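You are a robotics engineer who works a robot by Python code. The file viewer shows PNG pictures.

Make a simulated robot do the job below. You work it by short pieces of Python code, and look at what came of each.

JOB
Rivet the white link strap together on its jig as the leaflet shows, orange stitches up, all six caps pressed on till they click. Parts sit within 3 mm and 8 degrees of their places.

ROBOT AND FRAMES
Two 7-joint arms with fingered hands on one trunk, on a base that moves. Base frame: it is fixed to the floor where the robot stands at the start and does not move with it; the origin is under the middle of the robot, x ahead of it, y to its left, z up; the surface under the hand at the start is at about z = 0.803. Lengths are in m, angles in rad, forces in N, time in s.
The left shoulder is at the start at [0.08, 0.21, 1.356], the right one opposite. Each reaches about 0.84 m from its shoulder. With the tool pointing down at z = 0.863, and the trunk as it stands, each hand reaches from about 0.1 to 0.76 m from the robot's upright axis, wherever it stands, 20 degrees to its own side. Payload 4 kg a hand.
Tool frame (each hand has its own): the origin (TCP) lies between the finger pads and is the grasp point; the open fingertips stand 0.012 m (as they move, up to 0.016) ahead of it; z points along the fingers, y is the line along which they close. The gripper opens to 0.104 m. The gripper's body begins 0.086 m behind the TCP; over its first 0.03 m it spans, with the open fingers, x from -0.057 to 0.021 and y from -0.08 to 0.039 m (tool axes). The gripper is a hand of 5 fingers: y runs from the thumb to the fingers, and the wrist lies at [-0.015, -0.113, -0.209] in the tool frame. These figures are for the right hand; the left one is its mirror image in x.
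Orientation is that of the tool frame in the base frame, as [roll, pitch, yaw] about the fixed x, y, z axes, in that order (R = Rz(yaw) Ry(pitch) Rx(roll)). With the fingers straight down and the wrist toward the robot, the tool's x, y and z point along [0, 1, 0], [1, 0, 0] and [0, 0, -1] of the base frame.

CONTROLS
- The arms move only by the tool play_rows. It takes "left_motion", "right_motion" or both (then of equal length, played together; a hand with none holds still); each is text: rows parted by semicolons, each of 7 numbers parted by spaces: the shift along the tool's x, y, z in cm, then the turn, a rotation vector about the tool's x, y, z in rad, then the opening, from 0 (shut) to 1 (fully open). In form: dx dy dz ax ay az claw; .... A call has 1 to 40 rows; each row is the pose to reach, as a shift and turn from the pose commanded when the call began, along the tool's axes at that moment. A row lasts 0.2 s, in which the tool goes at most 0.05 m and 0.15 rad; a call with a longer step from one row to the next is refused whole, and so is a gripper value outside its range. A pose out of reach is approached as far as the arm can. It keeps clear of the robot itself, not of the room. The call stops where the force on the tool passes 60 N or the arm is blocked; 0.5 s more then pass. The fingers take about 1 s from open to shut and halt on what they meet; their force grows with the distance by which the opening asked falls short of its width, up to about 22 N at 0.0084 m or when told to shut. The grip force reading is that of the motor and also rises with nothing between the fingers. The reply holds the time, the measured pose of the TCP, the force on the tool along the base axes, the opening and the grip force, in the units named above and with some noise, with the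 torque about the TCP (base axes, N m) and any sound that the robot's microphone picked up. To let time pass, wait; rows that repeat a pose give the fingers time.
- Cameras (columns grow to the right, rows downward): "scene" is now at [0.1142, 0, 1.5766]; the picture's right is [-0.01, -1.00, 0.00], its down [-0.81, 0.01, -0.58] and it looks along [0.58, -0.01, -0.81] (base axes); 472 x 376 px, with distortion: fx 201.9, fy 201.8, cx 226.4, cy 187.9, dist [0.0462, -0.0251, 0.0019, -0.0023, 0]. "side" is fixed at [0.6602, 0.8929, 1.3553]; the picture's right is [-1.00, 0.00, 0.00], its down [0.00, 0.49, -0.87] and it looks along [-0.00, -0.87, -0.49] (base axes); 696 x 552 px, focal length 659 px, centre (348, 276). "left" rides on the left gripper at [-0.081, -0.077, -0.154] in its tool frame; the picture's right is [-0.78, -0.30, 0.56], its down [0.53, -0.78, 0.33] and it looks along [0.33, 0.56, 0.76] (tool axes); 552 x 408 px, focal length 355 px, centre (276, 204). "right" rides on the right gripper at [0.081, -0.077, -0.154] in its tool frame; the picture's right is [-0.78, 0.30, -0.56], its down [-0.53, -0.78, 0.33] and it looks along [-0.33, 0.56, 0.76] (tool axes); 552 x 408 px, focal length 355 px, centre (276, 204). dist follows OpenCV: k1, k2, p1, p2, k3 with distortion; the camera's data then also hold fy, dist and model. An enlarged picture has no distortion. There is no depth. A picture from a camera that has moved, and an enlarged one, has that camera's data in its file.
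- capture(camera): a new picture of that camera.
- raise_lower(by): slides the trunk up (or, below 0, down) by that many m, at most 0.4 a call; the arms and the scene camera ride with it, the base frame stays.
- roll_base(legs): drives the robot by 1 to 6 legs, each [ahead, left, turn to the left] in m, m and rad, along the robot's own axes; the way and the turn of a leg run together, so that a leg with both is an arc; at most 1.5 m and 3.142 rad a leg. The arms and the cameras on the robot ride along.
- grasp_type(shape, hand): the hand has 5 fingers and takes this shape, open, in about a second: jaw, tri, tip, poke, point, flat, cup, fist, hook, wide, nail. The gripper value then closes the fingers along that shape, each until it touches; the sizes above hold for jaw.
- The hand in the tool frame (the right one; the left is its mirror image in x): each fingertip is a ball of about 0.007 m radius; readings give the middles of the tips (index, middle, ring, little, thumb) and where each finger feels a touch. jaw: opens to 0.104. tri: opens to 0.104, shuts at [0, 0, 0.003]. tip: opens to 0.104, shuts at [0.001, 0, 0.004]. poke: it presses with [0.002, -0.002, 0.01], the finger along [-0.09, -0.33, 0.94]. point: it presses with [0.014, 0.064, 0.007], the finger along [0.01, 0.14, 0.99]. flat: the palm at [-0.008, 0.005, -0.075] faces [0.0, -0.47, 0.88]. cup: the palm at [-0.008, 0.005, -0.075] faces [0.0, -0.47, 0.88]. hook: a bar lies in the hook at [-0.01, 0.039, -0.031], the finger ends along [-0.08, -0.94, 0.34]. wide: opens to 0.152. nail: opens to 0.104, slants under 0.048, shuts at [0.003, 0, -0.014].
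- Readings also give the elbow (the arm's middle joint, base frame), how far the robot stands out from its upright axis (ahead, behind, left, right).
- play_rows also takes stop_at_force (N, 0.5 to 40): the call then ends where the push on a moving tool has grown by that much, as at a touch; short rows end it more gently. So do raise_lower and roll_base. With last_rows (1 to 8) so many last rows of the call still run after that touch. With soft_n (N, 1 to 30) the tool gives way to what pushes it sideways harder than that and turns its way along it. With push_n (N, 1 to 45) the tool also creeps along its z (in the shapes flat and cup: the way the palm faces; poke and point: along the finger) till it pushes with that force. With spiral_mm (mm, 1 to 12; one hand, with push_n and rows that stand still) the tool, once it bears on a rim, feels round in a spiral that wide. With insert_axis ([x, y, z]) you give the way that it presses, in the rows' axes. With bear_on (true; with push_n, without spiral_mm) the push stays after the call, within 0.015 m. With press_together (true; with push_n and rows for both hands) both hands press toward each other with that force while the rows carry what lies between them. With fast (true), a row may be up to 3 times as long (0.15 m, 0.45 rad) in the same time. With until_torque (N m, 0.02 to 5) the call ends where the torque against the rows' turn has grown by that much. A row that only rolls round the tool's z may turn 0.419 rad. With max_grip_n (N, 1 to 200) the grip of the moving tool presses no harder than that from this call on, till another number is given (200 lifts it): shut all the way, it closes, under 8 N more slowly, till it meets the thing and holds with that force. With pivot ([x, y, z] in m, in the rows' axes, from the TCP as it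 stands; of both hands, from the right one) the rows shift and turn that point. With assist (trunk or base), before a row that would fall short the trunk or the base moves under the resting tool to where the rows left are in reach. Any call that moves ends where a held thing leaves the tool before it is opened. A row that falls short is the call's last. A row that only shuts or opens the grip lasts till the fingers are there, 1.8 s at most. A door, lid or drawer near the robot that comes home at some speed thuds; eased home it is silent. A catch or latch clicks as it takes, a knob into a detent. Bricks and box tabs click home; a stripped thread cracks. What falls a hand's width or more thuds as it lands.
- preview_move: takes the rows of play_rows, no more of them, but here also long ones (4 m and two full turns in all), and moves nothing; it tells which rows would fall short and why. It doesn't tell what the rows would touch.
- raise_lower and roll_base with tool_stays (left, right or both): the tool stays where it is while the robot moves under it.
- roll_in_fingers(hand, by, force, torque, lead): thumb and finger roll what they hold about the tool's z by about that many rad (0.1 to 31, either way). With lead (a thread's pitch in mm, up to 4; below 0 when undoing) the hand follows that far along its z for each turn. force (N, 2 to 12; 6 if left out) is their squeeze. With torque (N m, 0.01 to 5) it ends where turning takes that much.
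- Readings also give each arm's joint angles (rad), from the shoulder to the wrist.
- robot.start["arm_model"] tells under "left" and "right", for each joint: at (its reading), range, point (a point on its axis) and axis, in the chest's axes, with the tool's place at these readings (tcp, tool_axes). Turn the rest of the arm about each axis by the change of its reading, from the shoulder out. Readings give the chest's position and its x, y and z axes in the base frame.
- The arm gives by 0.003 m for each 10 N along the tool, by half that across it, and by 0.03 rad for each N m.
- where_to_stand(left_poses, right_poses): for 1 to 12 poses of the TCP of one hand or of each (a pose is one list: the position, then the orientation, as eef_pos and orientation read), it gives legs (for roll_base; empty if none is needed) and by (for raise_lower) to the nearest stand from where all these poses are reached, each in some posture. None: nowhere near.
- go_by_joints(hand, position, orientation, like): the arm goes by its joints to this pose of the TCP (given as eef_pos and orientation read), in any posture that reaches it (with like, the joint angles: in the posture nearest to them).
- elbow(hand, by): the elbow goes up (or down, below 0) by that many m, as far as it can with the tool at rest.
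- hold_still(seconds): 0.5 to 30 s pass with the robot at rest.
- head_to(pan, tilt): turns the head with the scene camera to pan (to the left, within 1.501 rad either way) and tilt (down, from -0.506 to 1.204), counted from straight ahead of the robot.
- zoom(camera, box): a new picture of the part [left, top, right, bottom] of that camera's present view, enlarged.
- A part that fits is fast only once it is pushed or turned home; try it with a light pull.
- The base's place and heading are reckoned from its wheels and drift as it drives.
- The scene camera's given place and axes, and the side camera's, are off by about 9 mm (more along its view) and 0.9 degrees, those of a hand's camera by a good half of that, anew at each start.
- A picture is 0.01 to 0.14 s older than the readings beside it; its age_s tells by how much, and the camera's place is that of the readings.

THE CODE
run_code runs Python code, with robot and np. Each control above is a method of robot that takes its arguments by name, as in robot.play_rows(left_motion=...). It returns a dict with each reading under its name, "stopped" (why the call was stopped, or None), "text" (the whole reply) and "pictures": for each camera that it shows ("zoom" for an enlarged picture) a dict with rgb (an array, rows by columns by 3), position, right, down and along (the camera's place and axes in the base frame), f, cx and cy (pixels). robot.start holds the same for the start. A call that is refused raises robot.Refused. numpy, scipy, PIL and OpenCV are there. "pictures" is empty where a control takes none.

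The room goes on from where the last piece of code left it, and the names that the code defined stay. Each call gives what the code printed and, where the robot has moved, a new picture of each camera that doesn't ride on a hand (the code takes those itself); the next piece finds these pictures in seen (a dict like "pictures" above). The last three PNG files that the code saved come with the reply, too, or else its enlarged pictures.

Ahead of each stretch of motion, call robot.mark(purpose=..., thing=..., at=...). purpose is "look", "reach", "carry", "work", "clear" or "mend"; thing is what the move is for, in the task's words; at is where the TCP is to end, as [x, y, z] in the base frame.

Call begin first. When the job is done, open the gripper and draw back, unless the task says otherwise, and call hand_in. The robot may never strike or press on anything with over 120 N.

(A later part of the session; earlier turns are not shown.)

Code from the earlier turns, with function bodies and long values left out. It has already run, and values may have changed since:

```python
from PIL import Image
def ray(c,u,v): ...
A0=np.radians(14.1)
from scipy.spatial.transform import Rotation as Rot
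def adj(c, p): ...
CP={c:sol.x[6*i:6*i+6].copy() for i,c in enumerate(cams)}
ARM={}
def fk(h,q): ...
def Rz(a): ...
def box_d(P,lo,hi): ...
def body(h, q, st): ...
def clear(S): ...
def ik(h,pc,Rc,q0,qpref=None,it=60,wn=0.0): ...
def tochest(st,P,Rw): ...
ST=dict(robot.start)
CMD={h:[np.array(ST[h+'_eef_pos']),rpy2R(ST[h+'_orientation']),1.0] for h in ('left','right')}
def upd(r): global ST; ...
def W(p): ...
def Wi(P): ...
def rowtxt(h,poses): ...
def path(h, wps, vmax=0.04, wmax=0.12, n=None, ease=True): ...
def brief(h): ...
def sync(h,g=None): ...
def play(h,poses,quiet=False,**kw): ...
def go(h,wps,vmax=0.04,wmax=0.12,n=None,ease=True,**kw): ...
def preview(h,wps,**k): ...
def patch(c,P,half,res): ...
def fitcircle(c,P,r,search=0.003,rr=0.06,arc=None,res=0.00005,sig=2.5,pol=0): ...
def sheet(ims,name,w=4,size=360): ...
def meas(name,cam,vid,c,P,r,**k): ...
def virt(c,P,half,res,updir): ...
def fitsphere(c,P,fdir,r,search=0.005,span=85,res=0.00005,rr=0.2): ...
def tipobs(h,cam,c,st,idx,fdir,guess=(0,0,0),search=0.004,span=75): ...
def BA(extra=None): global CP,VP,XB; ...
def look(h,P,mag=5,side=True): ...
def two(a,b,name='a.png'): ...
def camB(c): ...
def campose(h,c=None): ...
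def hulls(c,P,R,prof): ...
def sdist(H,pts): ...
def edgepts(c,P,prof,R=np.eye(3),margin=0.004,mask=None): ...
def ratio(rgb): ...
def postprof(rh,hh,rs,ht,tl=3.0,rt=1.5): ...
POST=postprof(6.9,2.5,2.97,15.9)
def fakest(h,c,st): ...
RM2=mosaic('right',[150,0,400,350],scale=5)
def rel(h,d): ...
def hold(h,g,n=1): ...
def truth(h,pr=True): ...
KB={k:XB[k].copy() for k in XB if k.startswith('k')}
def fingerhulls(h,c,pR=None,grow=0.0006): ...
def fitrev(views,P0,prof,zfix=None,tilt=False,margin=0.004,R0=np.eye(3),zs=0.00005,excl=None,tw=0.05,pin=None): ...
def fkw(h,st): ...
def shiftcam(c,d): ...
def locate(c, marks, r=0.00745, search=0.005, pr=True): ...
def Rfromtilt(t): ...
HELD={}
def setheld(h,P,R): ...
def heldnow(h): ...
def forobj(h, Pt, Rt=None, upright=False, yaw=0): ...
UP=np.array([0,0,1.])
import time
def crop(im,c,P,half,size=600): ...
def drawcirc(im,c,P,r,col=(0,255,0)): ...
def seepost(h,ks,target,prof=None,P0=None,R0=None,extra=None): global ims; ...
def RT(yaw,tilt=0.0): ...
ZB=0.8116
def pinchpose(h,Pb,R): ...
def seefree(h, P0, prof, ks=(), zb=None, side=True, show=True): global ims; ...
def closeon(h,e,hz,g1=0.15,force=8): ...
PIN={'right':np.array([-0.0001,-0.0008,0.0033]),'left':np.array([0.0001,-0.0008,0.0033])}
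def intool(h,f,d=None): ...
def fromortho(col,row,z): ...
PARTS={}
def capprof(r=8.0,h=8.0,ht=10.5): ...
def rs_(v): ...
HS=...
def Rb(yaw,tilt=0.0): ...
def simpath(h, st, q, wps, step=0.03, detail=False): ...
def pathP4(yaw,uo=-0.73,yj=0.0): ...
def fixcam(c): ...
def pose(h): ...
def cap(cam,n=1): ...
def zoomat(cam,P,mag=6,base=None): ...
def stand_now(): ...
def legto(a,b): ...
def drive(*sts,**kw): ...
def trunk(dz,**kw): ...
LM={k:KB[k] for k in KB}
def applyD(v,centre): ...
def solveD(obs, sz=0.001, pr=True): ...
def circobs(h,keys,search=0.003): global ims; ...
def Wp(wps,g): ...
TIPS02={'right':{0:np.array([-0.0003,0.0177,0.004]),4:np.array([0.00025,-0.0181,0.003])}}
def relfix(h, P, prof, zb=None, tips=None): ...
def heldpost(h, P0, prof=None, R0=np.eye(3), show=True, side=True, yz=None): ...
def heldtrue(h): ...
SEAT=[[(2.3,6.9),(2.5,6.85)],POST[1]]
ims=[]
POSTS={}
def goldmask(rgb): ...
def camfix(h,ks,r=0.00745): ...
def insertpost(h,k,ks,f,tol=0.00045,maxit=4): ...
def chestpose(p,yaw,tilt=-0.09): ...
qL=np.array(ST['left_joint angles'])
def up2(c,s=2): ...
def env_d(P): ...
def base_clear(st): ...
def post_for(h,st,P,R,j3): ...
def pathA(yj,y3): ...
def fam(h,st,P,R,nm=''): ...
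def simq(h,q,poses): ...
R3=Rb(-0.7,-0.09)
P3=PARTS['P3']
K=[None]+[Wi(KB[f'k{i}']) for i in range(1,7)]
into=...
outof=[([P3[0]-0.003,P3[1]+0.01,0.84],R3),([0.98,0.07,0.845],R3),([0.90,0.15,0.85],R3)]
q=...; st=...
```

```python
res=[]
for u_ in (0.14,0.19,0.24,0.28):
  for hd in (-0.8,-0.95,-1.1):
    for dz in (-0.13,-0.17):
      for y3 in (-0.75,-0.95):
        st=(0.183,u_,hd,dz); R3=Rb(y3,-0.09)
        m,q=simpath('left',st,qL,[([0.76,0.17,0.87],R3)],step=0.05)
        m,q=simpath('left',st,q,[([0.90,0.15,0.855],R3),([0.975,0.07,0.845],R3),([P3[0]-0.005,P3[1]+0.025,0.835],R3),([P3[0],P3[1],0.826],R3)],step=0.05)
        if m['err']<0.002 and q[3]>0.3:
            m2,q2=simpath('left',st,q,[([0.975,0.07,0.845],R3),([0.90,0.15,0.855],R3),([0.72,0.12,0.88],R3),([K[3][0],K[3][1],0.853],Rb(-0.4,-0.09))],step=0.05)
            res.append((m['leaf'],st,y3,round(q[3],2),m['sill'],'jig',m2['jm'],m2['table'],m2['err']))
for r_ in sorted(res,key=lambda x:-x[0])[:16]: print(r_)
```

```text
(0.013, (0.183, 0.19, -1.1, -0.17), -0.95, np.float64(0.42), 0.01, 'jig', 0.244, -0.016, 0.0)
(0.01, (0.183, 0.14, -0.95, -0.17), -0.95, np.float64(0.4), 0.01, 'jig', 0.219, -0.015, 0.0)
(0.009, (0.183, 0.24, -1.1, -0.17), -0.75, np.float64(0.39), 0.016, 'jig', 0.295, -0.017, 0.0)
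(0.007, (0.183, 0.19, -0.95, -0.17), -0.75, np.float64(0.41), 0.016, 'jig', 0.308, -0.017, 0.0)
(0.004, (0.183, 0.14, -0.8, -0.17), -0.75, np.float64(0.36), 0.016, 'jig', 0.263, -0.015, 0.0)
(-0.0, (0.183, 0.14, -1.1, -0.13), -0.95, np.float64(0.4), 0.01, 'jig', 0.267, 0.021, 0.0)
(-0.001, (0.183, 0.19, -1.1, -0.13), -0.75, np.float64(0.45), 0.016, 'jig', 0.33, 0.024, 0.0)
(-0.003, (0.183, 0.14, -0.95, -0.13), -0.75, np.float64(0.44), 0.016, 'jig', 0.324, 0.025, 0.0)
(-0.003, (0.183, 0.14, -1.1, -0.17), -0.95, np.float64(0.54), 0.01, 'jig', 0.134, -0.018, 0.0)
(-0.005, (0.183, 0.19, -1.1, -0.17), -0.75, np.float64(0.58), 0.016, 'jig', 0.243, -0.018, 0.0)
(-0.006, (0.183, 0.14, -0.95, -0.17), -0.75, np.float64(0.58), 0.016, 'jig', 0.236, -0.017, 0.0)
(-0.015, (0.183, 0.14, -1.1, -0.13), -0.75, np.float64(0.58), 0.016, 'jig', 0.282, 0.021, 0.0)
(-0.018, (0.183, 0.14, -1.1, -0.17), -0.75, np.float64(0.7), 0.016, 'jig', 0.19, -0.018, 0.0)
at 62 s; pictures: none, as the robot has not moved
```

```python
def swivel(h,st,q,dz):
    # raise the elbow by dz with the tool at rest, outward
    pc,Rc,pts,_=fk(h,q); z0=pts[3][2]; q=np.array(q,float); last=None
    for i in range(200):
        p,R_,pts,axs=fk(h,q)
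        if pts[3][2]-z0>=dz: break
        J=np.vstack([np.cross(axs,p-pts).T,0.25*axs.T]); nvec=np.linalg.svd(J)[2][-1]
        if last is None: nvec*=np.sign((fk(h,q+0.01*nvec)[2][3][1]-pts[3][1])*(1 if h=='left' else -1))
        elif nvec@last<0: nvec=-nvec
        last=nvec; q=simq(h,q+0.03*nvec,[(pc,Rc)])[-1]
    return q
for st in ((0.183,0.14,-0.85,-0.15),):
  for up in (0.015,0.035,0.06):
    R3=Rb(-0.8,-0.09); print('==',st,up)
    m,q=simpath('left',st,qL,[([0.76,0.17,0.87],R3),([0.90,0.15,0.855],R3)],step=0.05); q=swivel('left',st,q,up); print(np.round(q,2))
    m,q=simpath('left',st,q,[([0.975,0.07,0.845],R3),([P3[0],P3[1],0.826],R3)],step=0.05); print(m,np.round(q,2))
    m2,q2=simpath('left',st,q,[([0.975,0.07,0.845],R3),([0.90,0.15,0.855],R3),([0.72,0.12,0.88],R3),([K[3][0],K[3][1],0.853],Rb(-0.4,-0.09))],step=0.05); print(m2,np.round(q2,2),'elbow in chest',np.round(fk('left',q2)[2][3],2))
    m2,q2=simpath('left',st,q2,[([0.8,0.18,0.87],R3),([1.0,0.175,0.826],Rb(-0.2,-0.09)),([0.8,0.18,0.87],R3),([K[1][0],K[1][1],0.853],Rb(-0.4,-0.09))],step=0.05); print(m2,np.round(q2,2),'elbow in chest',np.round(fk('left',q2)[2][3],2))
```

```text
== (0.183, 0.14, -0.85, -0.15) 0.015
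[ 1.36  0.66 -0.69  1.3   0.85 -1.22 -0.65]
{'leaf': 0.021, 'sill': 0.015, 'wall': 0.017, 'guss': 0.091, 'jm': 0.23, 'err': 0.0, 'table': 0.052} [ 0.64  1.12 -0.63  0.33  0.96 -0.73 -0.59]
{'leaf': 0.02, 'sill': 0.015, 'wall': 0.017, 'guss': 0.086, 'jm': 0.077, 'err': 0.0, 'table': 0.009} [ 1.79 -0.77 -1.72  1.64 -1.   -1.03  0.34] elbow in chest [ 0.1   0.   -0.22]
{'leaf': 0.076, 'sill': 0.03, 'wall': 0.034, 'guss': 0.07, 'jm': 0.046, 'err': 0.0, 'table': 0.013} [ 1.54 -0.86 -1.23  2.03 -0.73 -0.91 -0.11] elbow in chest [ 0.05 -0.02 -0.19]
== (0.183, 0.14, -0.85, -0.15) 0.035
[ 1.5   0.76 -0.97  1.3   0.99 -1.12 -0.56]
{'leaf': 0.021, 'sill': 0.015, 'wall': 0.017, 'guss': 0.091, 'jm': 0.23, 'err': 0.0, 'table': 0.074} [ 0.66  1.14 -0.85  0.33  1.14 -0.7  -0.57]
{'leaf': 0.02, 'sill': 0.015, 'wall': 0.017, 'guss': 0.086, 'jm': 0.059, 'err': 0.0, 'table': 0.012} [ 1.77 -0.93 -1.56  1.64 -1.1  -0.89  0.24] elbow in chest [ 0.11 -0.03 -0.18]
{'leaf': 0.076, 'sill': 0.03, 'wall': 0.034, 'guss': 0.07, 'jm': 0.041, 'err': 0.0, 'table': 0.013} [ 1.55 -0.87 -1.23  2.03 -0.73 -0.9  -0.11] elbow in chest [ 0.05 -0.02 -0.19]
== (0.183, 0.14, -0.85, -0.15) 0.06
[ 1.58  0.87 -1.18  1.3   1.11 -1.01 -0.49]
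{'leaf': 0.021, 'sill': 0.015, 'wall': 0.017, 'guss': 0.091, 'jm': 0.23, 'err': 0.0, 'table': 0.098} [ 0.68  1.16 -1.01  0.33  1.29 -0.68 -0.55]
{'leaf': 0.02, 'sill': 0.015, 'wall': 0.017, 'guss': 0.086, 'jm': 0.092, 'err': 0.0, 'table': 0.011} [ 1.78 -0.89 -1.6   1.64 -1.07 -0.92  0.27] elbow in chest [ 0.1  -0.02 -0.19]
{'leaf': 0.076, 'sill': 0.03, 'wall': 0.034, 'guss': 0.07, 'jm': 0.059, 'err': 0.0, 'table': 0.014} [ 1.52 -0.82 -1.25  2.03 -0.73 -0.94 -0.06] elbow in chest [ 0.05 -0.01 -0.2 ]
at 62 s; pictures: none, as the robot has not moved
```

```python
def arcpts(a,b,n=25):
    l=legto(a,b); out=[]
    for t in np.linspace(0,1,n):
        th=l[2]*t; d=np.array(l[:2])*t
        if abs(th)>1e-5: d=Rz(th/2)[:2,:2]@d*np.sin(th/2)/(th/2)
        p=np.array(a[:2])+Rz(a[2])[:2,:2]@d; out.append((p[0],p[1],a[2]+th,a[3]))
    return out
def checkdrive(*sts):
    a=stand_now(); m={}
    for b in sts:
        for s in arcpts(a,b):
            m['base']=min(m.get('base',9),base_clear(s))
            for h in ('left','right'):
                _,_,S,_=body(h,np.array(ST[h+'_joint angles']),s); c=clear(S); c['table']=float((box_d(S[:,:3],[0.455,-0.679,0],[1.07,2,0.82])-S[:,3]).min())
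                for k in c: m[h[0]+k]=min(m.get(h[0]+k,9),c[k])
        a=(*b[:3],a[3])
    print({k:round(v,3) for k,v in m.items()}); return m
m=checkdrive((0.16,0.145,-0.95))
if min(m.values())>0.02:
    robot.mark(purpose='reach',thing='post',at=list(W([*PARTS['P2'][:2],0.826])))
    drive((0.16,0.145,-0.95)); print(ST.get('cut short'))
    two(cap('left'),cap('right'))
```

```text
{'base': 0.037, 'lleaf': 0.115, 'lsill': 0.393, 'lwall': 0.476, 'lguss': 0.141, 'ltable': 0.016, 'rleaf': 0.126, 'rsill': 0.479, 'rwall': 0.337, 'rguss': 0.233, 'rtable': 0.131}
at 62 s; pictures: none, as the robot has not moved
```

```python
robot.mark(purpose='reach',thing='post',at=list(W([*PARTS['P2'][:2],0.826])))
trunk(-0.122)
m=checkdrive((0.16,0.145,-0.95))
if min(m.values())>0.02:
    drive((0.16,0.145,-0.95)); print(ST.get('cut short'))
    two(cap('left'),cap('right'))
```

```text
trunk [ 0.235 -0.879  0.808 -0.12 ] None
{'base': 0.037, 'lleaf': 0.11, 'lsill': 0.399, 'lwall': 0.501, 'lguss': 0.147, 'ltable': 0.057, 'rleaf': 0.115, 'rsill': 0.482, 'rwall': 0.336, 'rguss': 0.234, 'rtable': 0.153}
legs [[-0.1683, 1.1592, -1.7579]] stopped None stand [ 0.152  0.155 -0.928 -0.121] t 69.5
leg 1
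at 70 s; pictures: scene, side, a.png
```

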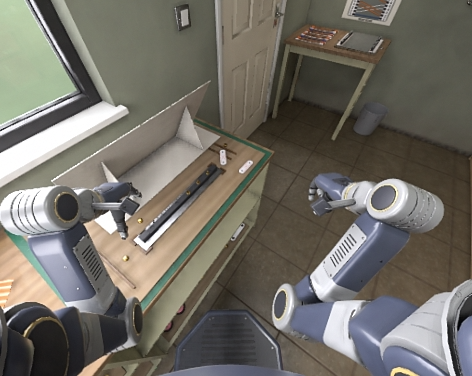

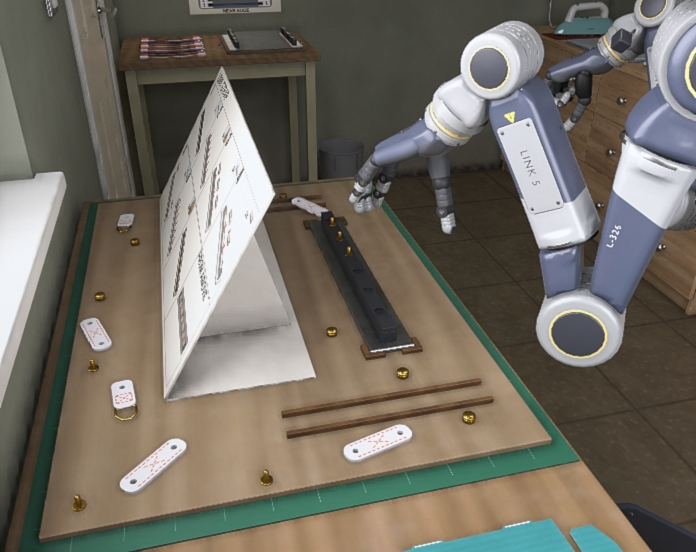

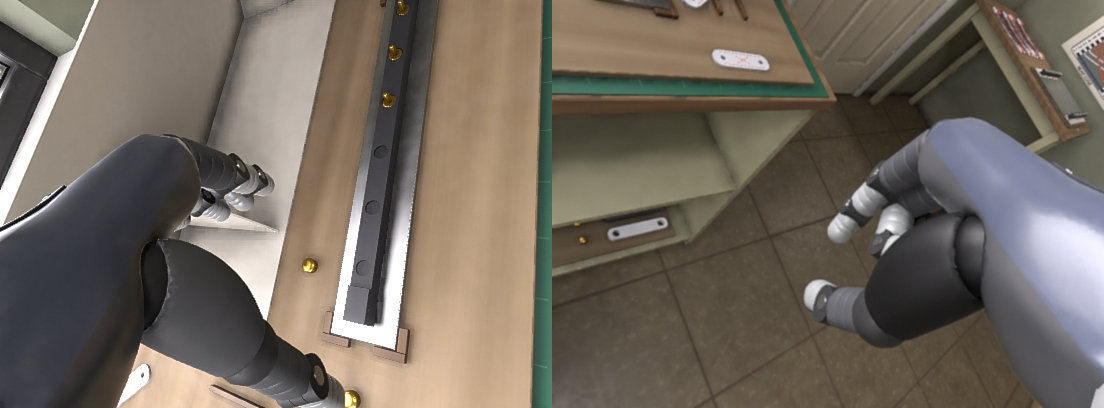

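```python
c=adj(cap('left'),CP['left'])
solveD([('left',c,np.array(px,float),LM[k],0.002) for k,px in dict(k1=(363.5,267.5),k2=(372,207.5),k3=(380.5,151.5)).items()])
solveD(circobs('left',['k1','k2','k3'],0.004)); im2=list(ims)
ims=[]; dl=camfix('left',['k1','k2','k3'])
def measpost(h,k,dl):
    P=POSTS.get(k,KB[k]-0.0026*UP)+0.0025*UP; a=shiftcam(adj(zoomat(h,P,8),CP[h]),dl)
    f=fitcircle(a,P,0.00688,search=0.0015,rr=0.01,pol=-1); g=fitcircle(a,KB[k],0.00745,search=0.0012,rr=0)
    im2.append(f['im']); POSTS[k]=f['P']-0.0025*UP; print(k,np.round(Rz(-A0)@(POSTS[k]-KB[k])*1000,2),'rim',np.round(Rz(-A0)@(g['P']-KB[k])*1000,2))
for k in ('k4','k5'): measpost('left',k,dl)
P=KB['k6']-0.0026*UP; b=adj(zoomat('side',P+0.008*UP,12),CP['side'])
for mg in (0.003,0.001): f=fitrev([b],P,SEAT,margin=mg,zfix=P[2]); P=f['P']
POSTS['k6']=P; print('k6',np.round(Rz(-A0)@(P-KB['k6'])*1000,2))
sheet(im2,'a.png',5,280); print(base_clear(stand_now()))
```

```text
drift step [  8.7 -22.6] -0.018 own [-0. -0. -0.  0.  0.  0.] res [-0.2  0.1  0.1 -0.2  0.   0.1] stand [ 0.1575  0.1365 -0.9457 -0.1206]
drift step [ 0.2 -0.7] 0.0023 own [ 0.  0.  0. -0. -0. -0.] res [-0. -0.  0.  0. -0.  0.] stand [ 0.1572  0.135  -0.9434 -0.1206]
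   shift [-0.05  0.04  0.12] res [0.0, 0.0, 0.0]
k4 [-0.63  0.45 -2.56] rim [-0.   -0.05  0.  ]
k5 [ 0.57  0.18 -2.66] rim [-0.07 -0.25  0.  ]
k6 [-0.57  0.01 -2.59]
0.039778050872150916
at 70 s; pictures: a.png
```

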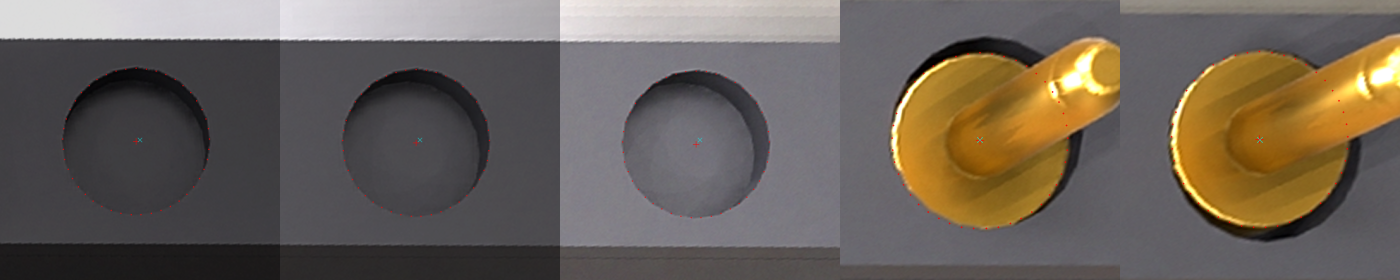

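```python
robot.mark(purpose='reach',thing='post',at=list(W([*PARTS['P2'][:2],0.826])))
drive((0.182,0.146,stand_now()[2]))
upd(robot.grasp_type(shape='tip',hand='left')); CMD['left'][2]=1.0
solveD(circobs('left',['k1','k2','k3'],0.004))
P2=PARTS['P2']; Rg=Rb(-0.3,-0.09)
wps=[([0.76,0.15,0.90],Rg),([P2[0],P2[1],0.848],Rg)]
m,_=simpath('left',stand_now(),np.array(ST['left_joint angles']),wps,detail=True); print(m)
if m['leaf']>0.03:
    go('left',Wp(wps,0.2),vmax=0.035); time.sleep(0.3)
    P,e=seefree('left',W(P2),POST)
```

```text
legs [[0.0057, 0.0265, 0.0]] stopped None stand [ 0.183  0.149 -0.943 -0.121] t 70.9
drift step [-1.3 -1.4] 0.0008 own [-0.  -0.  -0.1  0.1 -0.  -0. ] res [-0.  0. -0. -0. -0. -0.] stand [ 0.1798  0.1461 -0.9427 -0.1219]
    [ 0.604 -0.016  1.006] q [ 0.38  0.29 -0.11  2.35  0.21 -2.   -0.11] elbow [0.46 0.17 0.94] {'leaf': 0.09, 'sill': 0.378, 'wall': 0.481, 'guss': 0.131}
    [0.76 0.15 0.9 ] q [ 0.74  0.03  0.21  2.05  0.2  -1.37 -0.28] elbow [0.39 0.2  0.93] {'leaf': 0.097, 'sill': 0.229, 'wall': 0.271, 'guss': 0.206}
    [0.809 0.189 0.848] q [ 0.82  0.12  0.28  1.77  0.29 -1.22 -0.47] elbow [0.41 0.19 0.93] {'leaf': 0.113, 'sill': 0.186, 'wall': 0.222, 'guss': 0.217}
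{'leaf': 0.051, 'sill': 0.186, 'wall': 0.222, 'guss': 0.131, 'jm': 0.003, 'err': 0.0, 'table': 0.031}
left t 75.5 bench [0.8071 0.1907 0.8477] rot [-0.016 -0.091 -0.301] err [-2.5  0.9 -0.3] gap 0.0189 gf 0.0 F [-0.3, 0.8, -0.3] stop None
   q [0.805, 0.103, 0.309, 1.789, 0.305, -1.227, -0.485] tips [-0.0005, 0.017, 0.0047] [0.0001, -0.0179, 0.0029] chest z 1.235
    ["left joints allow a turn about the tool's z of: [3.316, -3.665]"]
   side says [0.8093 0.1892 0.8116]
   thing [0.8079 0.1919 0.8116] thing - pinch [  2.55   0.95 -32.68] med 0.1 true-cmd [-3.5  1.5 -0.4]
at 75 s; pictures: scene, side, a.png
```

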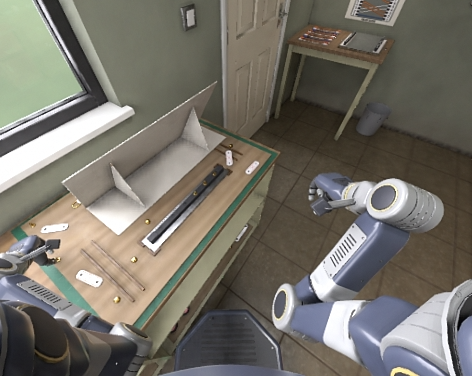

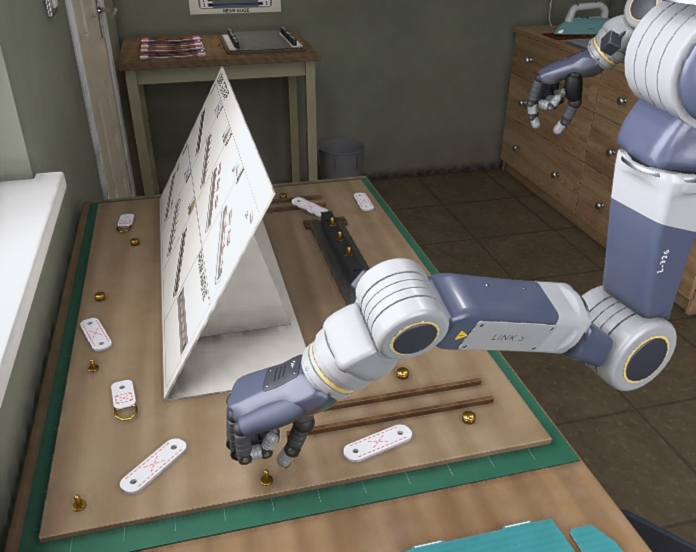

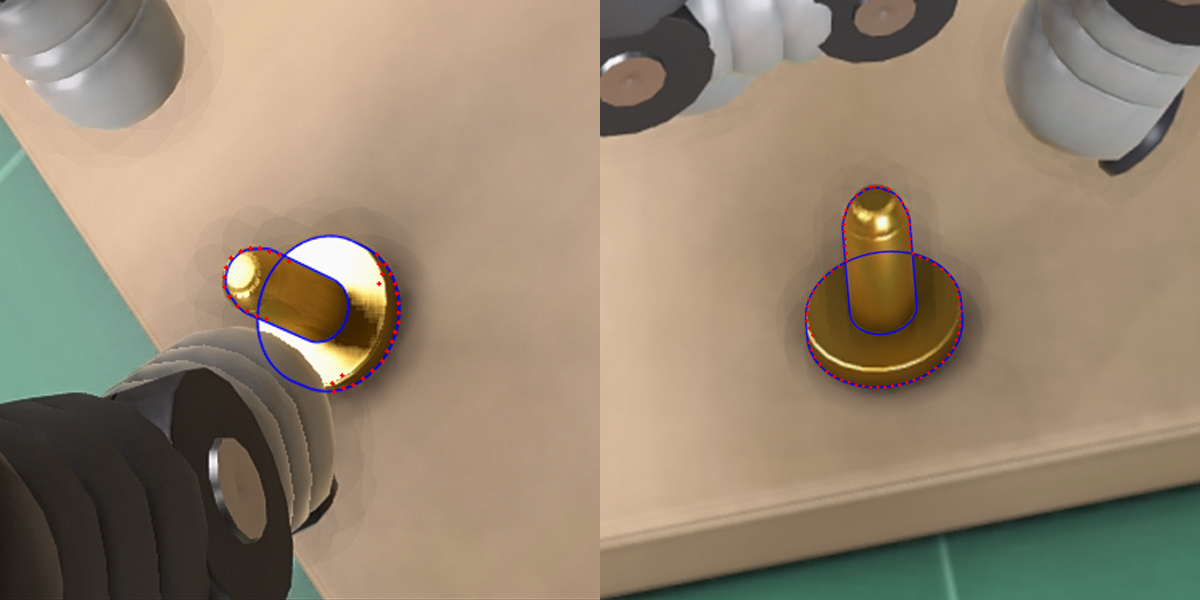

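```python
def tipsxy(h,c,pR):
    p_,R_=pR; out=[]
    for idx,r,fd,z in ((0,0.0066,[0,-.6,.8],0.004),(4,0.0079,[0,.35,.93],0.003)):
        T0=p_+R_@TIPS02[h][idx]; s=fitsphere(c,T0,R_@np.array(fd),r,rr=0.02,search=0.003,span=75); ims.append(s['im'])
        o=R_.T@(c['position']-p_); d=R_.T@ray(c,*s['px']); out.append(o+d*(z-o[2])/d[2])
    return np.round(np.array(out)*1000,2)
ims=[]
print('right',tipsxy('right',adj(RM2,CP['right']),campose('right',RM2)))
pR=campose('right'); print('right now',tipsxy('right',adj(zoomat('right',pR[0],3.5),CP['right']),pR))
pR=campose('left'); print('left',tipsxy('left',adj(zoomat('left',pR[0],3.5),CP['left']),pR))
sheet(ims,'a.png',6,250)
b=adj(zoomat('side',pR[0],10),CP['side']); a=adj(zoomat('left',pR[0],3.5),CP['left'])
Pa=P; Pb=W(PARTS['P2']); ra=Pa-a['position']; ra/=-ra[2]; rb=Pb-b['position']; rb/=np.linalg.norm(rb); Mb=np.eye(3)-np.outer(rb,rb)
T0=pR[0]+pR[1]@TIPS02['left'][4]+(Pb-Pa); s=fitsphere(b,T0,pR[1]@np.array([0,.35,.93]),0.0079,rr=0.02,search=0.003,span=80); dv=Mb@(s['P']-T0); m_=Mb@(-ra); t=dv@m_/(m_@m_); print('thumb says higher by',t*1000,np.linalg.norm(dv-m_*t)*1000); Image.fromarray(s['im']).save('b.png')
```

```text
right [[  0.16  17.21   4.  ]
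 [ -0.29 -18.31   3.  ]]
right now [[ -0.22  19.42   4.  ]
 [ -0.88 -20.61   3.  ]]
left [[ -1.12  16.57   4.  ]
 [ -1.01 -18.05   3.  ]]
thumb says higher by 0.06784587970498347 0.7120514883748553
at 75 s; pictures: a.png, b.png
```

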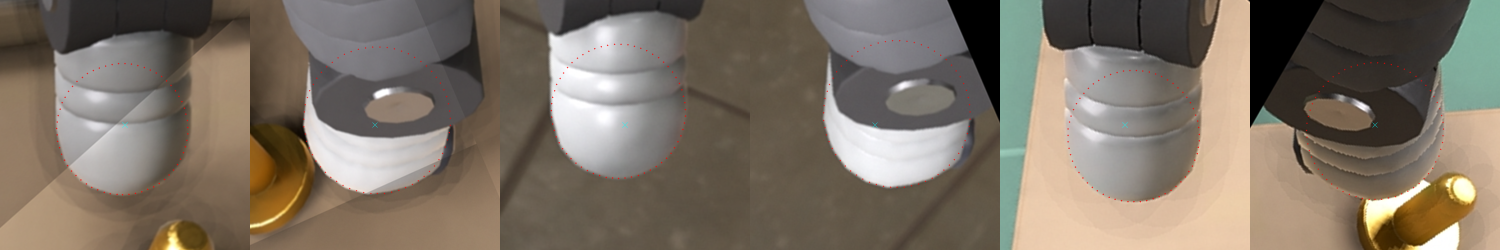

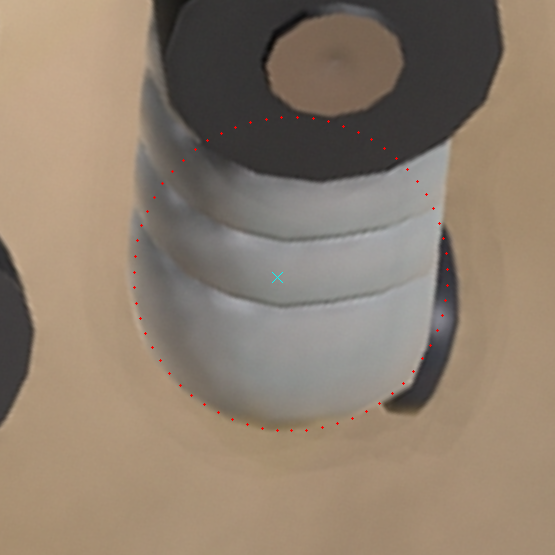

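```python
PIN['left']=np.array([-0.001,0.0,0.0033]); PIN['right']=np.array([-0.0001,0.0002,0.0033])
ZH={'left':[], 'right':[]}
def aim(h,P,prof,zb=None,show=True,reset=False):
    # thing minus pinch; the hand's height is the mean of the picture's pose, the reading and the command's history
    zb=ZB if zb is None else zb; p_,R_=campose(h)
    if reset: ZH[h]=[]
    ZH[h]+= [p_[2]-CMD[h][0][2],pose(h)[0][2]-CMD[h][0][2]]
    zt=(2*(CMD[h][0][2]+np.mean(ZH[h]))+p_[2]+pose(h)[0][2])/4; dz=zt-p_[2]
    a=shiftcam(adj(zoomat(h,P+0.005*UP,4),CP[h]),dz*UP); p_=p_+dz*UP; fh=fingerhulls(h,a,(p_,R_),grow=0.0008)
    for mg in (0.007,0.0015): f=fitrev([a],P,prof,zfix=zb,excl=[fh[1:]],margin=mg); P=f['P']
    e=P-(p_+R_@PIN[h])
    if show: Image.fromarray(crop(f['ims'][0],a,P+0.006*UP,0.028)).save('a.png')
    print('   thing',np.round(Wi(P),4),'dz %.1f'%(dz*1000),'thing - pinch',np.round(Rz(-A0)@e*1000,2),'tool x,y',np.round((R_.T@(e*[1,1,0]))[:2]*1000,2),'med',round(f['med'],2)); return P,e
def descend(h,e,hz):
    p0=CMD[h][0]; go(h,[(p0+e*[1,1,0]+UP*(e[2]+hz)*0.4,None,None),(p0+e+hz*UP,None,None)],vmax=0.008); time.sleep(0.3)
P,e=aim('left',P,POST,reset=True)
descend('left',e,0.011)
P,e=aim('left',P,POST)
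```

```text
thing [0.8079 0.1919 0.8116] dz 0.0 thing - pinch [  2.13   2.24 -32.79] tool x,y [2.77 1.36] med 0.11
left t 76.6 bench [0.8083 0.1916 0.8273] rot [-0.016 -0.091 -0.301] err [-3.1 -0.6  1.1] gap 0.0189 gf 0.0 F [-0.2, 0.9, -0.2] stop None
   q [0.803, 0.082, 0.309, 1.737, 0.319, -1.159, -0.506] tips [-0.0005, 0.017, 0.0047] [0.0001, -0.0179, 0.0029] chest z 1.235
    ["left joints allow a turn about the tool's z of: [3.142, -3.665]"]
   thing [0.8096 0.1913 0.8116] dz -0.1 thing - pinch [  1.1    0.49 -11.9 ] tool x,y [0.79 0.9 ] med 0.05
at 77 s; pictures: scene, side, a.png
```

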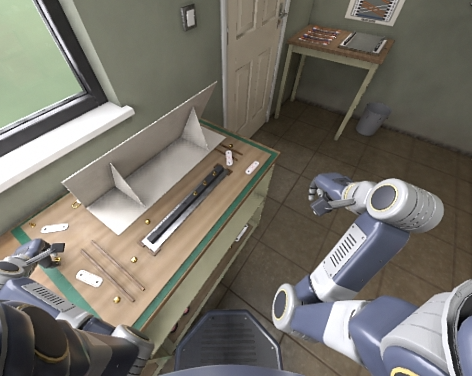

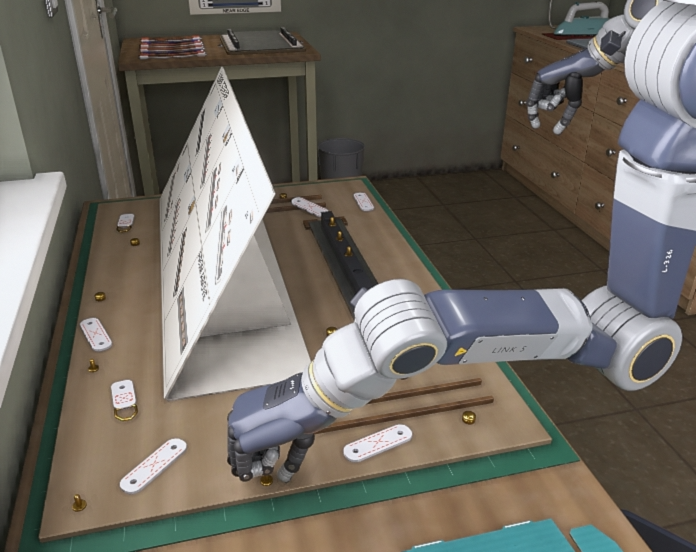

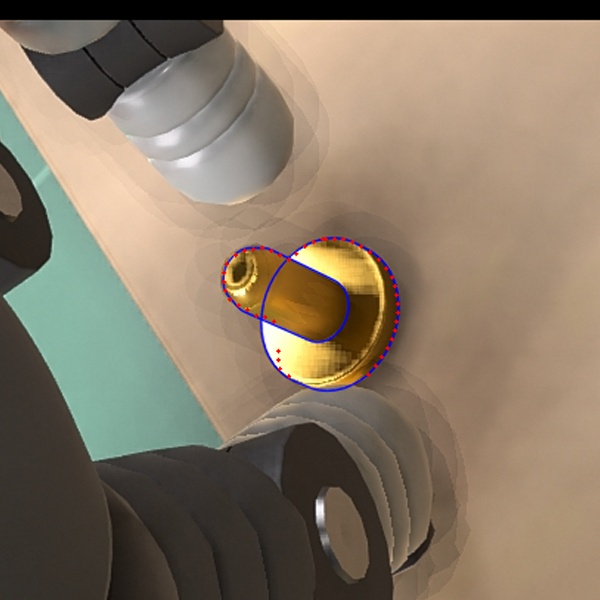

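```python
def trim(h,P,e,prof,hz,tol=0.0004,n=2,zb=None):
    for i in range(n):
        et=CMD[h][1].T@(e*[1,1,0])
        if abs(et[0])<tol and abs(et[1])<0.0013 and abs(e[2]+hz)<0.0008: break
        go(h,[(CMD[h][0]+e*[0.9,0.9,1]+hz*UP,None,None)],n=1,ease=False,quiet=True); time.sleep(0.3)
        P,e=aim(h,P,prof,zb=zb)
    return P,e
P,e=trim('left',P,e,POST,0.011)
if abs((CMD['left'][1].T@(e*[1,1,0]))[0])<0.0005:
    play('left',hold('left',0.0,1),max_grip_n=4)
    p_,R_=campose('left'); f=heldpost('left',p_+R_@PIN['left']+e)
```

```text
thing [0.8082 0.1909 0.8116] dz 0.8 thing - pinch [ -0.15   0.69 -11.39] tool x,y [ 0.61 -0.35] med 0.06
   thing [0.8088 0.1942 0.8116] dz 0.5 thing - pinch [ -0.38   0.61 -11.2 ] tool x,y [ 0.47 -0.54] med 0.06
left t 79.0 bench [0.8109 0.1928 0.8276] rot [-0.016 -0.093 -0.301] err [-1.4  0.   2.7] gap 0.0 gf 3.9 F [-0.6, -0.5, 1.4] stop None
   q [0.805, 0.089, 0.311, 1.728, 0.319, -1.155, -0.511] tips [-0.0023, 0.0033, 0.0038] [-0.0004, -0.0126, 0.004] chest z 1.235
    ['left_touch: [[-0.0013, -0.0014, 0.0034], -, -, -, [0.0006, -0.0066, 0.0034]]', "left joints allow a turn about the tool's z of: [3.142, -3.665]"]
   shank in tool [-0.72 -4.45  3.1 ] tilt [-0.019  0.048] med 0.09
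at 79 s; pictures: scene, side, a.png
```

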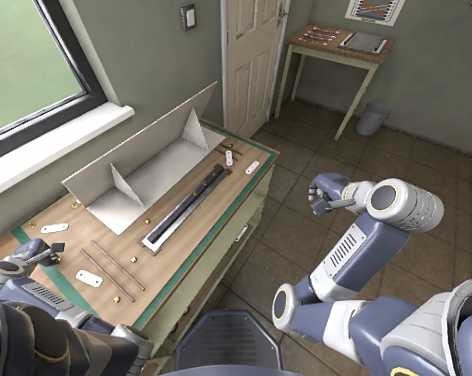

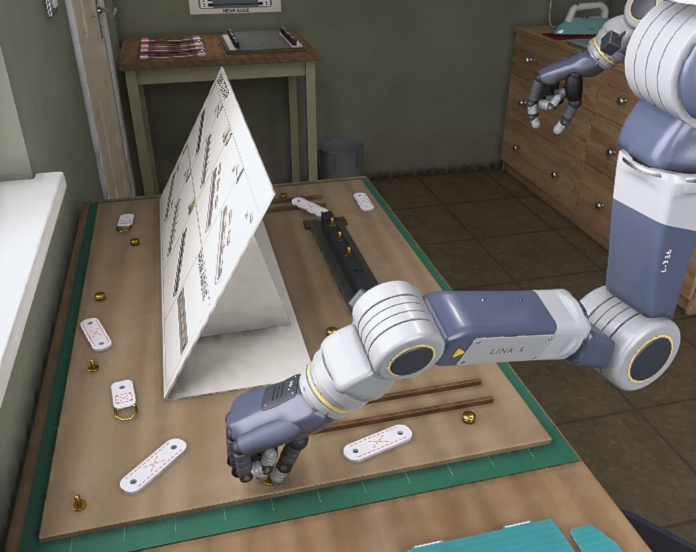

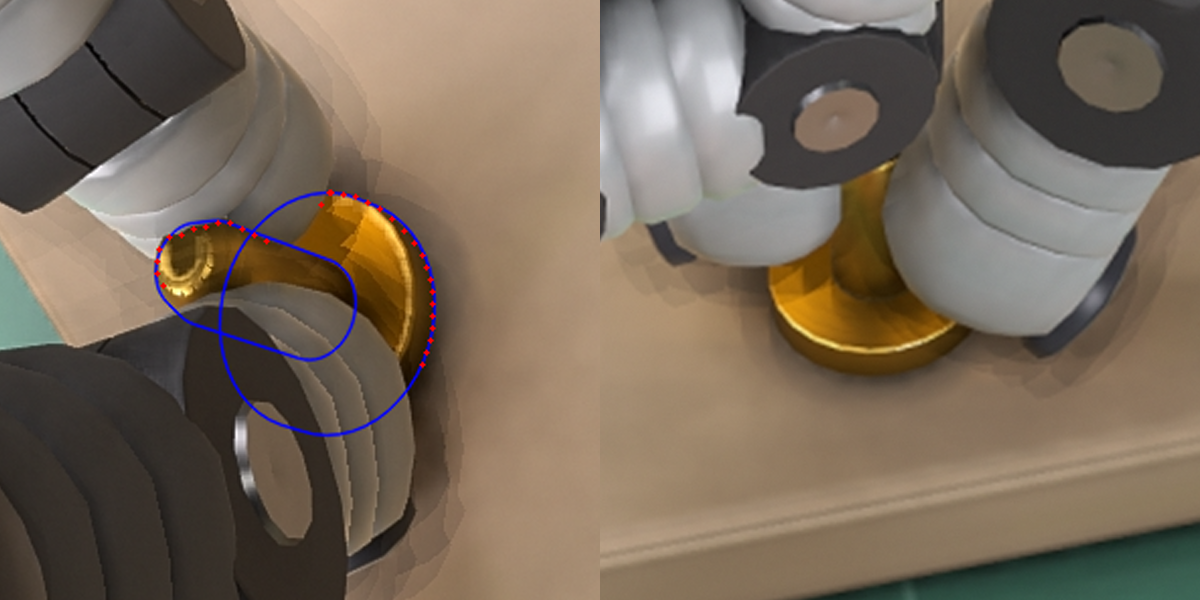

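```python
def setheld_true(h,f):
    p_,R_=campose(h); HELD[h]=(R_.T@(f['P']-p_),R_.T@f['R'])
setheld_true('left',f)
robot.mark(purpose='carry',thing='post',at=list(KB['k3']+0.012*UP))
go('left',[(rel('left',[0,0,0.006]),None,0),(rel('left',[-0.004,-0.004,0.018]),None,0)],vmax=0.008)
Pn,Rn=heldtrue('left'); f=heldpost('left',Pn,R0=Rn)
```

```text
left t 80.2 bench [0.8062 0.1872 0.8454] rot [-0.014 -0.093 -0.301] err [-1.7 -1.8  2.5] gap 0.0 gf 3.8 F [0.5, -0.3, 0.0] stop None
   q [0.796, 0.093, 0.305, 1.789, 0.302, -1.211, -0.475] tips [-0.0023, 0.0033, 0.0038] [-0.0004, -0.0126, 0.004] chest z 1.235
    ['left_touch: [[-0.0011, -0.0018, 0.0043], -, -, -, [0.0004, -0.0061, 0.0041]]', "left joints allow a turn about the tool's z of: [3.316, -3.665]"]
   shank in tool [-0.76 -4.62  3.12] tilt [-0.07   0.058] med 0.06
at 80 s; pictures: scene, side, a.png
```

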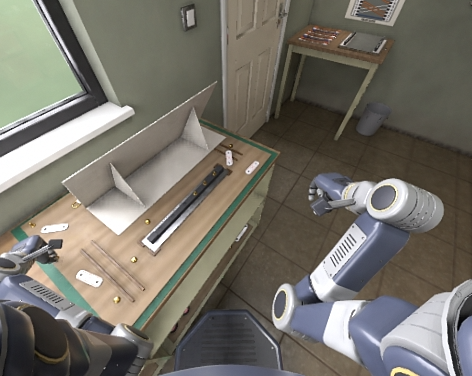

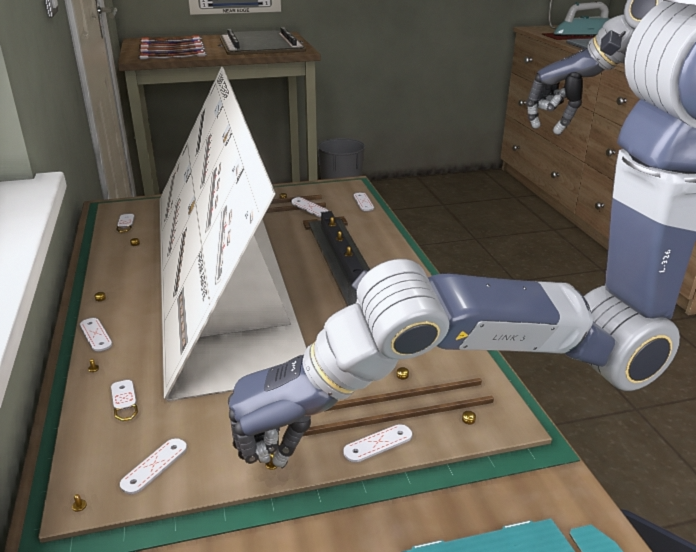

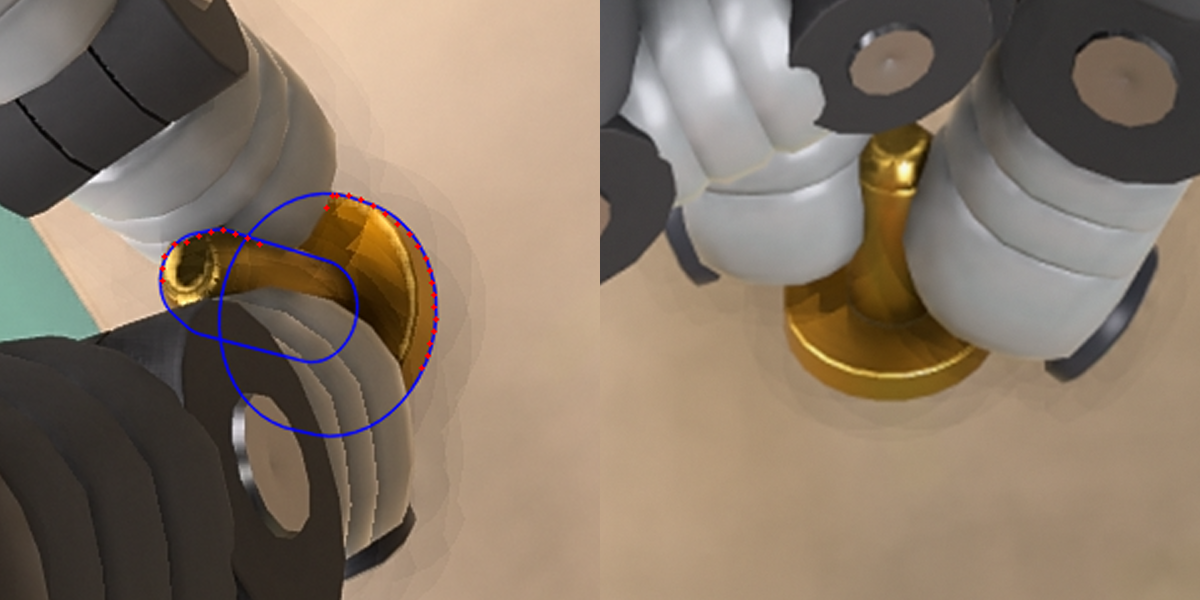

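```python
def carrypost(h,k,via,dyaw=0.0,hov=0.005,off=(0,0,0),vmax=0.04):
    pt,Rt=forobj(h,KB[k]+hov*UP-Rz(A0)@np.array(off),upright=True,yaw=dyaw); pt=Wi(pt); Rt=Rz(-A0)@Rt
    wps=[(v[0],Rt if v[1] is None else v[1]) for v in via]+[(pt+[0,0.02 if h=='left' else -0.02,0.02],Rt),(pt+[0,0,0.006],Rt),(pt,Rt)]
    m,_=simpath(h,stand_now(),np.array(ST[h+'_joint angles']),wps); print(m)
    assert m['leaf']>0.012 and m['sill']>0.004 and m['err']<0.002 and m['table']>0.005
    go(h,Wp(wps,0),vmax=vmax); time.sleep(0.2)
setheld_true('left',f)
carrypost('left','k3',[([0.70,0.09,0.878],None)],dyaw=0.1,off=(-0.0015,0,0.0015))
f=seepost('left',['k5','k4',('k3',(160,310))],KB['k3']); intool('left',f); sheet(ims,'b.png',3,300)
```

```text
{'leaf': 0.086, 'sill': 0.19, 'wall': 0.225, 'guss': 0.078, 'jm': 0.299, 'err': 0.0, 'table': 0.032}
left t 84.4 bench [ 0.612  -0.1817  0.8587] rot [ 0.032 -0.014 -0.201] err [-1.4 -0.5  0.9] gap 0.0 gf 4.0 F [-0.4, 0.4, -0.7] stop None
   q [0.0, 0.401, -0.466, 1.543, -0.442, -1.66, 1.091] tips [-0.0016, 0.0045, 0.004] [-0.0008, -0.0115, 0.0037] chest z 1.2353
    ['left_touch: [[-0.0015, 0.0002, 0.0043], -, -, -, [-0.0009, -0.0058, 0.0041]]', "left joints allow a turn about the tool's z of: [4.014, -2.269]"]
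   shift [1.29 0.52 0.93] res [0.03, 0.02, 0.05]
   part - target [ 0.93 -1.13  3.49] tilt [ 0.032 -0.02 ] med 0.1
   shank point 10.5 mm up, in the tool frame [-1.73 -3.16  3.87]
at 84 s; pictures: scene, side, a.png, b.png
```

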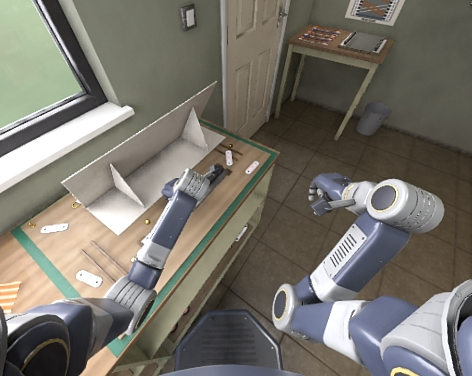

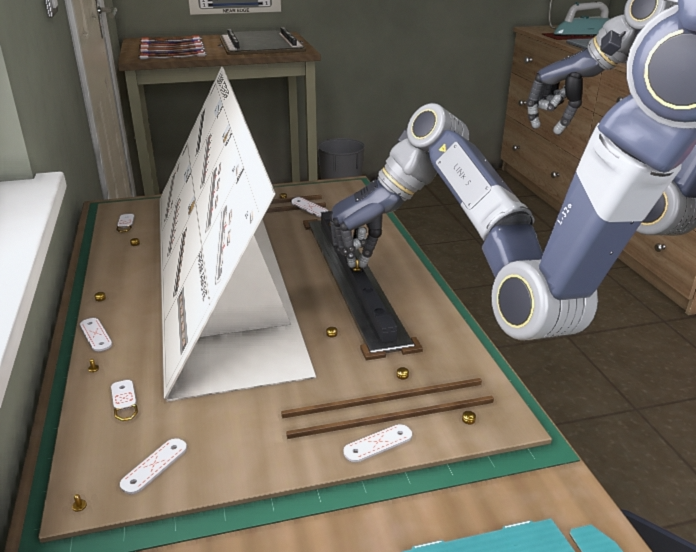

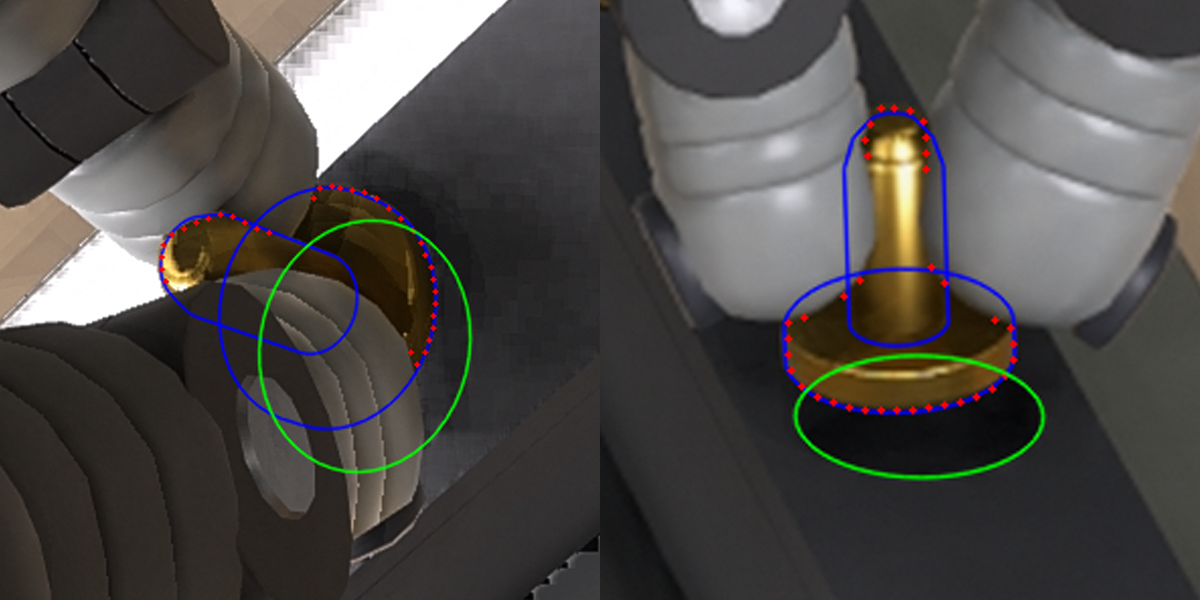

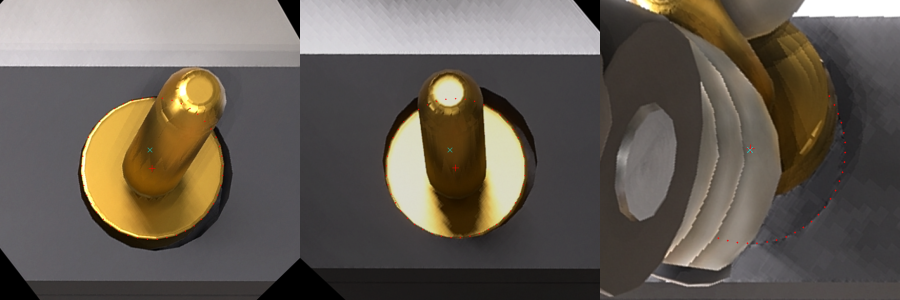

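```python
f=insertpost('left','k3',['k5','k4'],f,tol=0.0005)
```

```text
left t 85.1 bench [ 0.6094 -0.1802  0.8571] rot [ 0.032 -0.014 -0.201] err [-3.1 -0.6  2. ] gap 0.0 gf 4.0 F [-0.3, -0.1, 0.7] stop None
   q [0.0, 0.394, -0.468, 1.546, -0.445, -1.658, 1.093] tips [-0.0016, 0.0045, 0.004] [-0.0013, -0.0119, 0.0026] chest z 1.2353
    ['left_touch: [[-0.0016, 0.0007, 0.0038], -, -, -, [-0.0014, -0.0059, 0.0045]]', "left joints allow a turn about the tool's z of: [4.189, -2.269]"]
   shift [0.86 0.66 0.26] res [0.0, 0.0]
   part - target [-0.27  0.21  2.2 ] tilt [ 0.052 -0.022] med 0.09
   shank point 10.5 mm up, in the tool frame [-1.71 -3.06  3.53]
left t 85.8 bench [ 0.6115 -0.1803  0.8535] rot [ 0.032 -0.014 -0.201] err [-1.2 -0.1  2.7] gap 0.0 gf 4.3 F [-1.0, -0.3, -0.6] stop None
   q [0.003, 0.387, -0.468, 1.541, -0.447, -1.644, 1.094] tips [-0.0016, 0.0045, 0.004] [-0.0013, -0.0119, 0.0026] chest z 1.2353
    ['left_touch: [[-0.0015, 0.0002, 0.0041], -, -, -, [-0.0012, -0.0059, 0.0038]]', "left joints allow a turn about the tool's z of: [4.014, -2.269]"]
   shift [0.8  0.21 1.91] res [0.02, 0.02]
   part - target [ 0.41  0.32 -0.38] tilt [0.021 0.004] med 0.11
at 86 s; pictures: scene, side, a.png
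```

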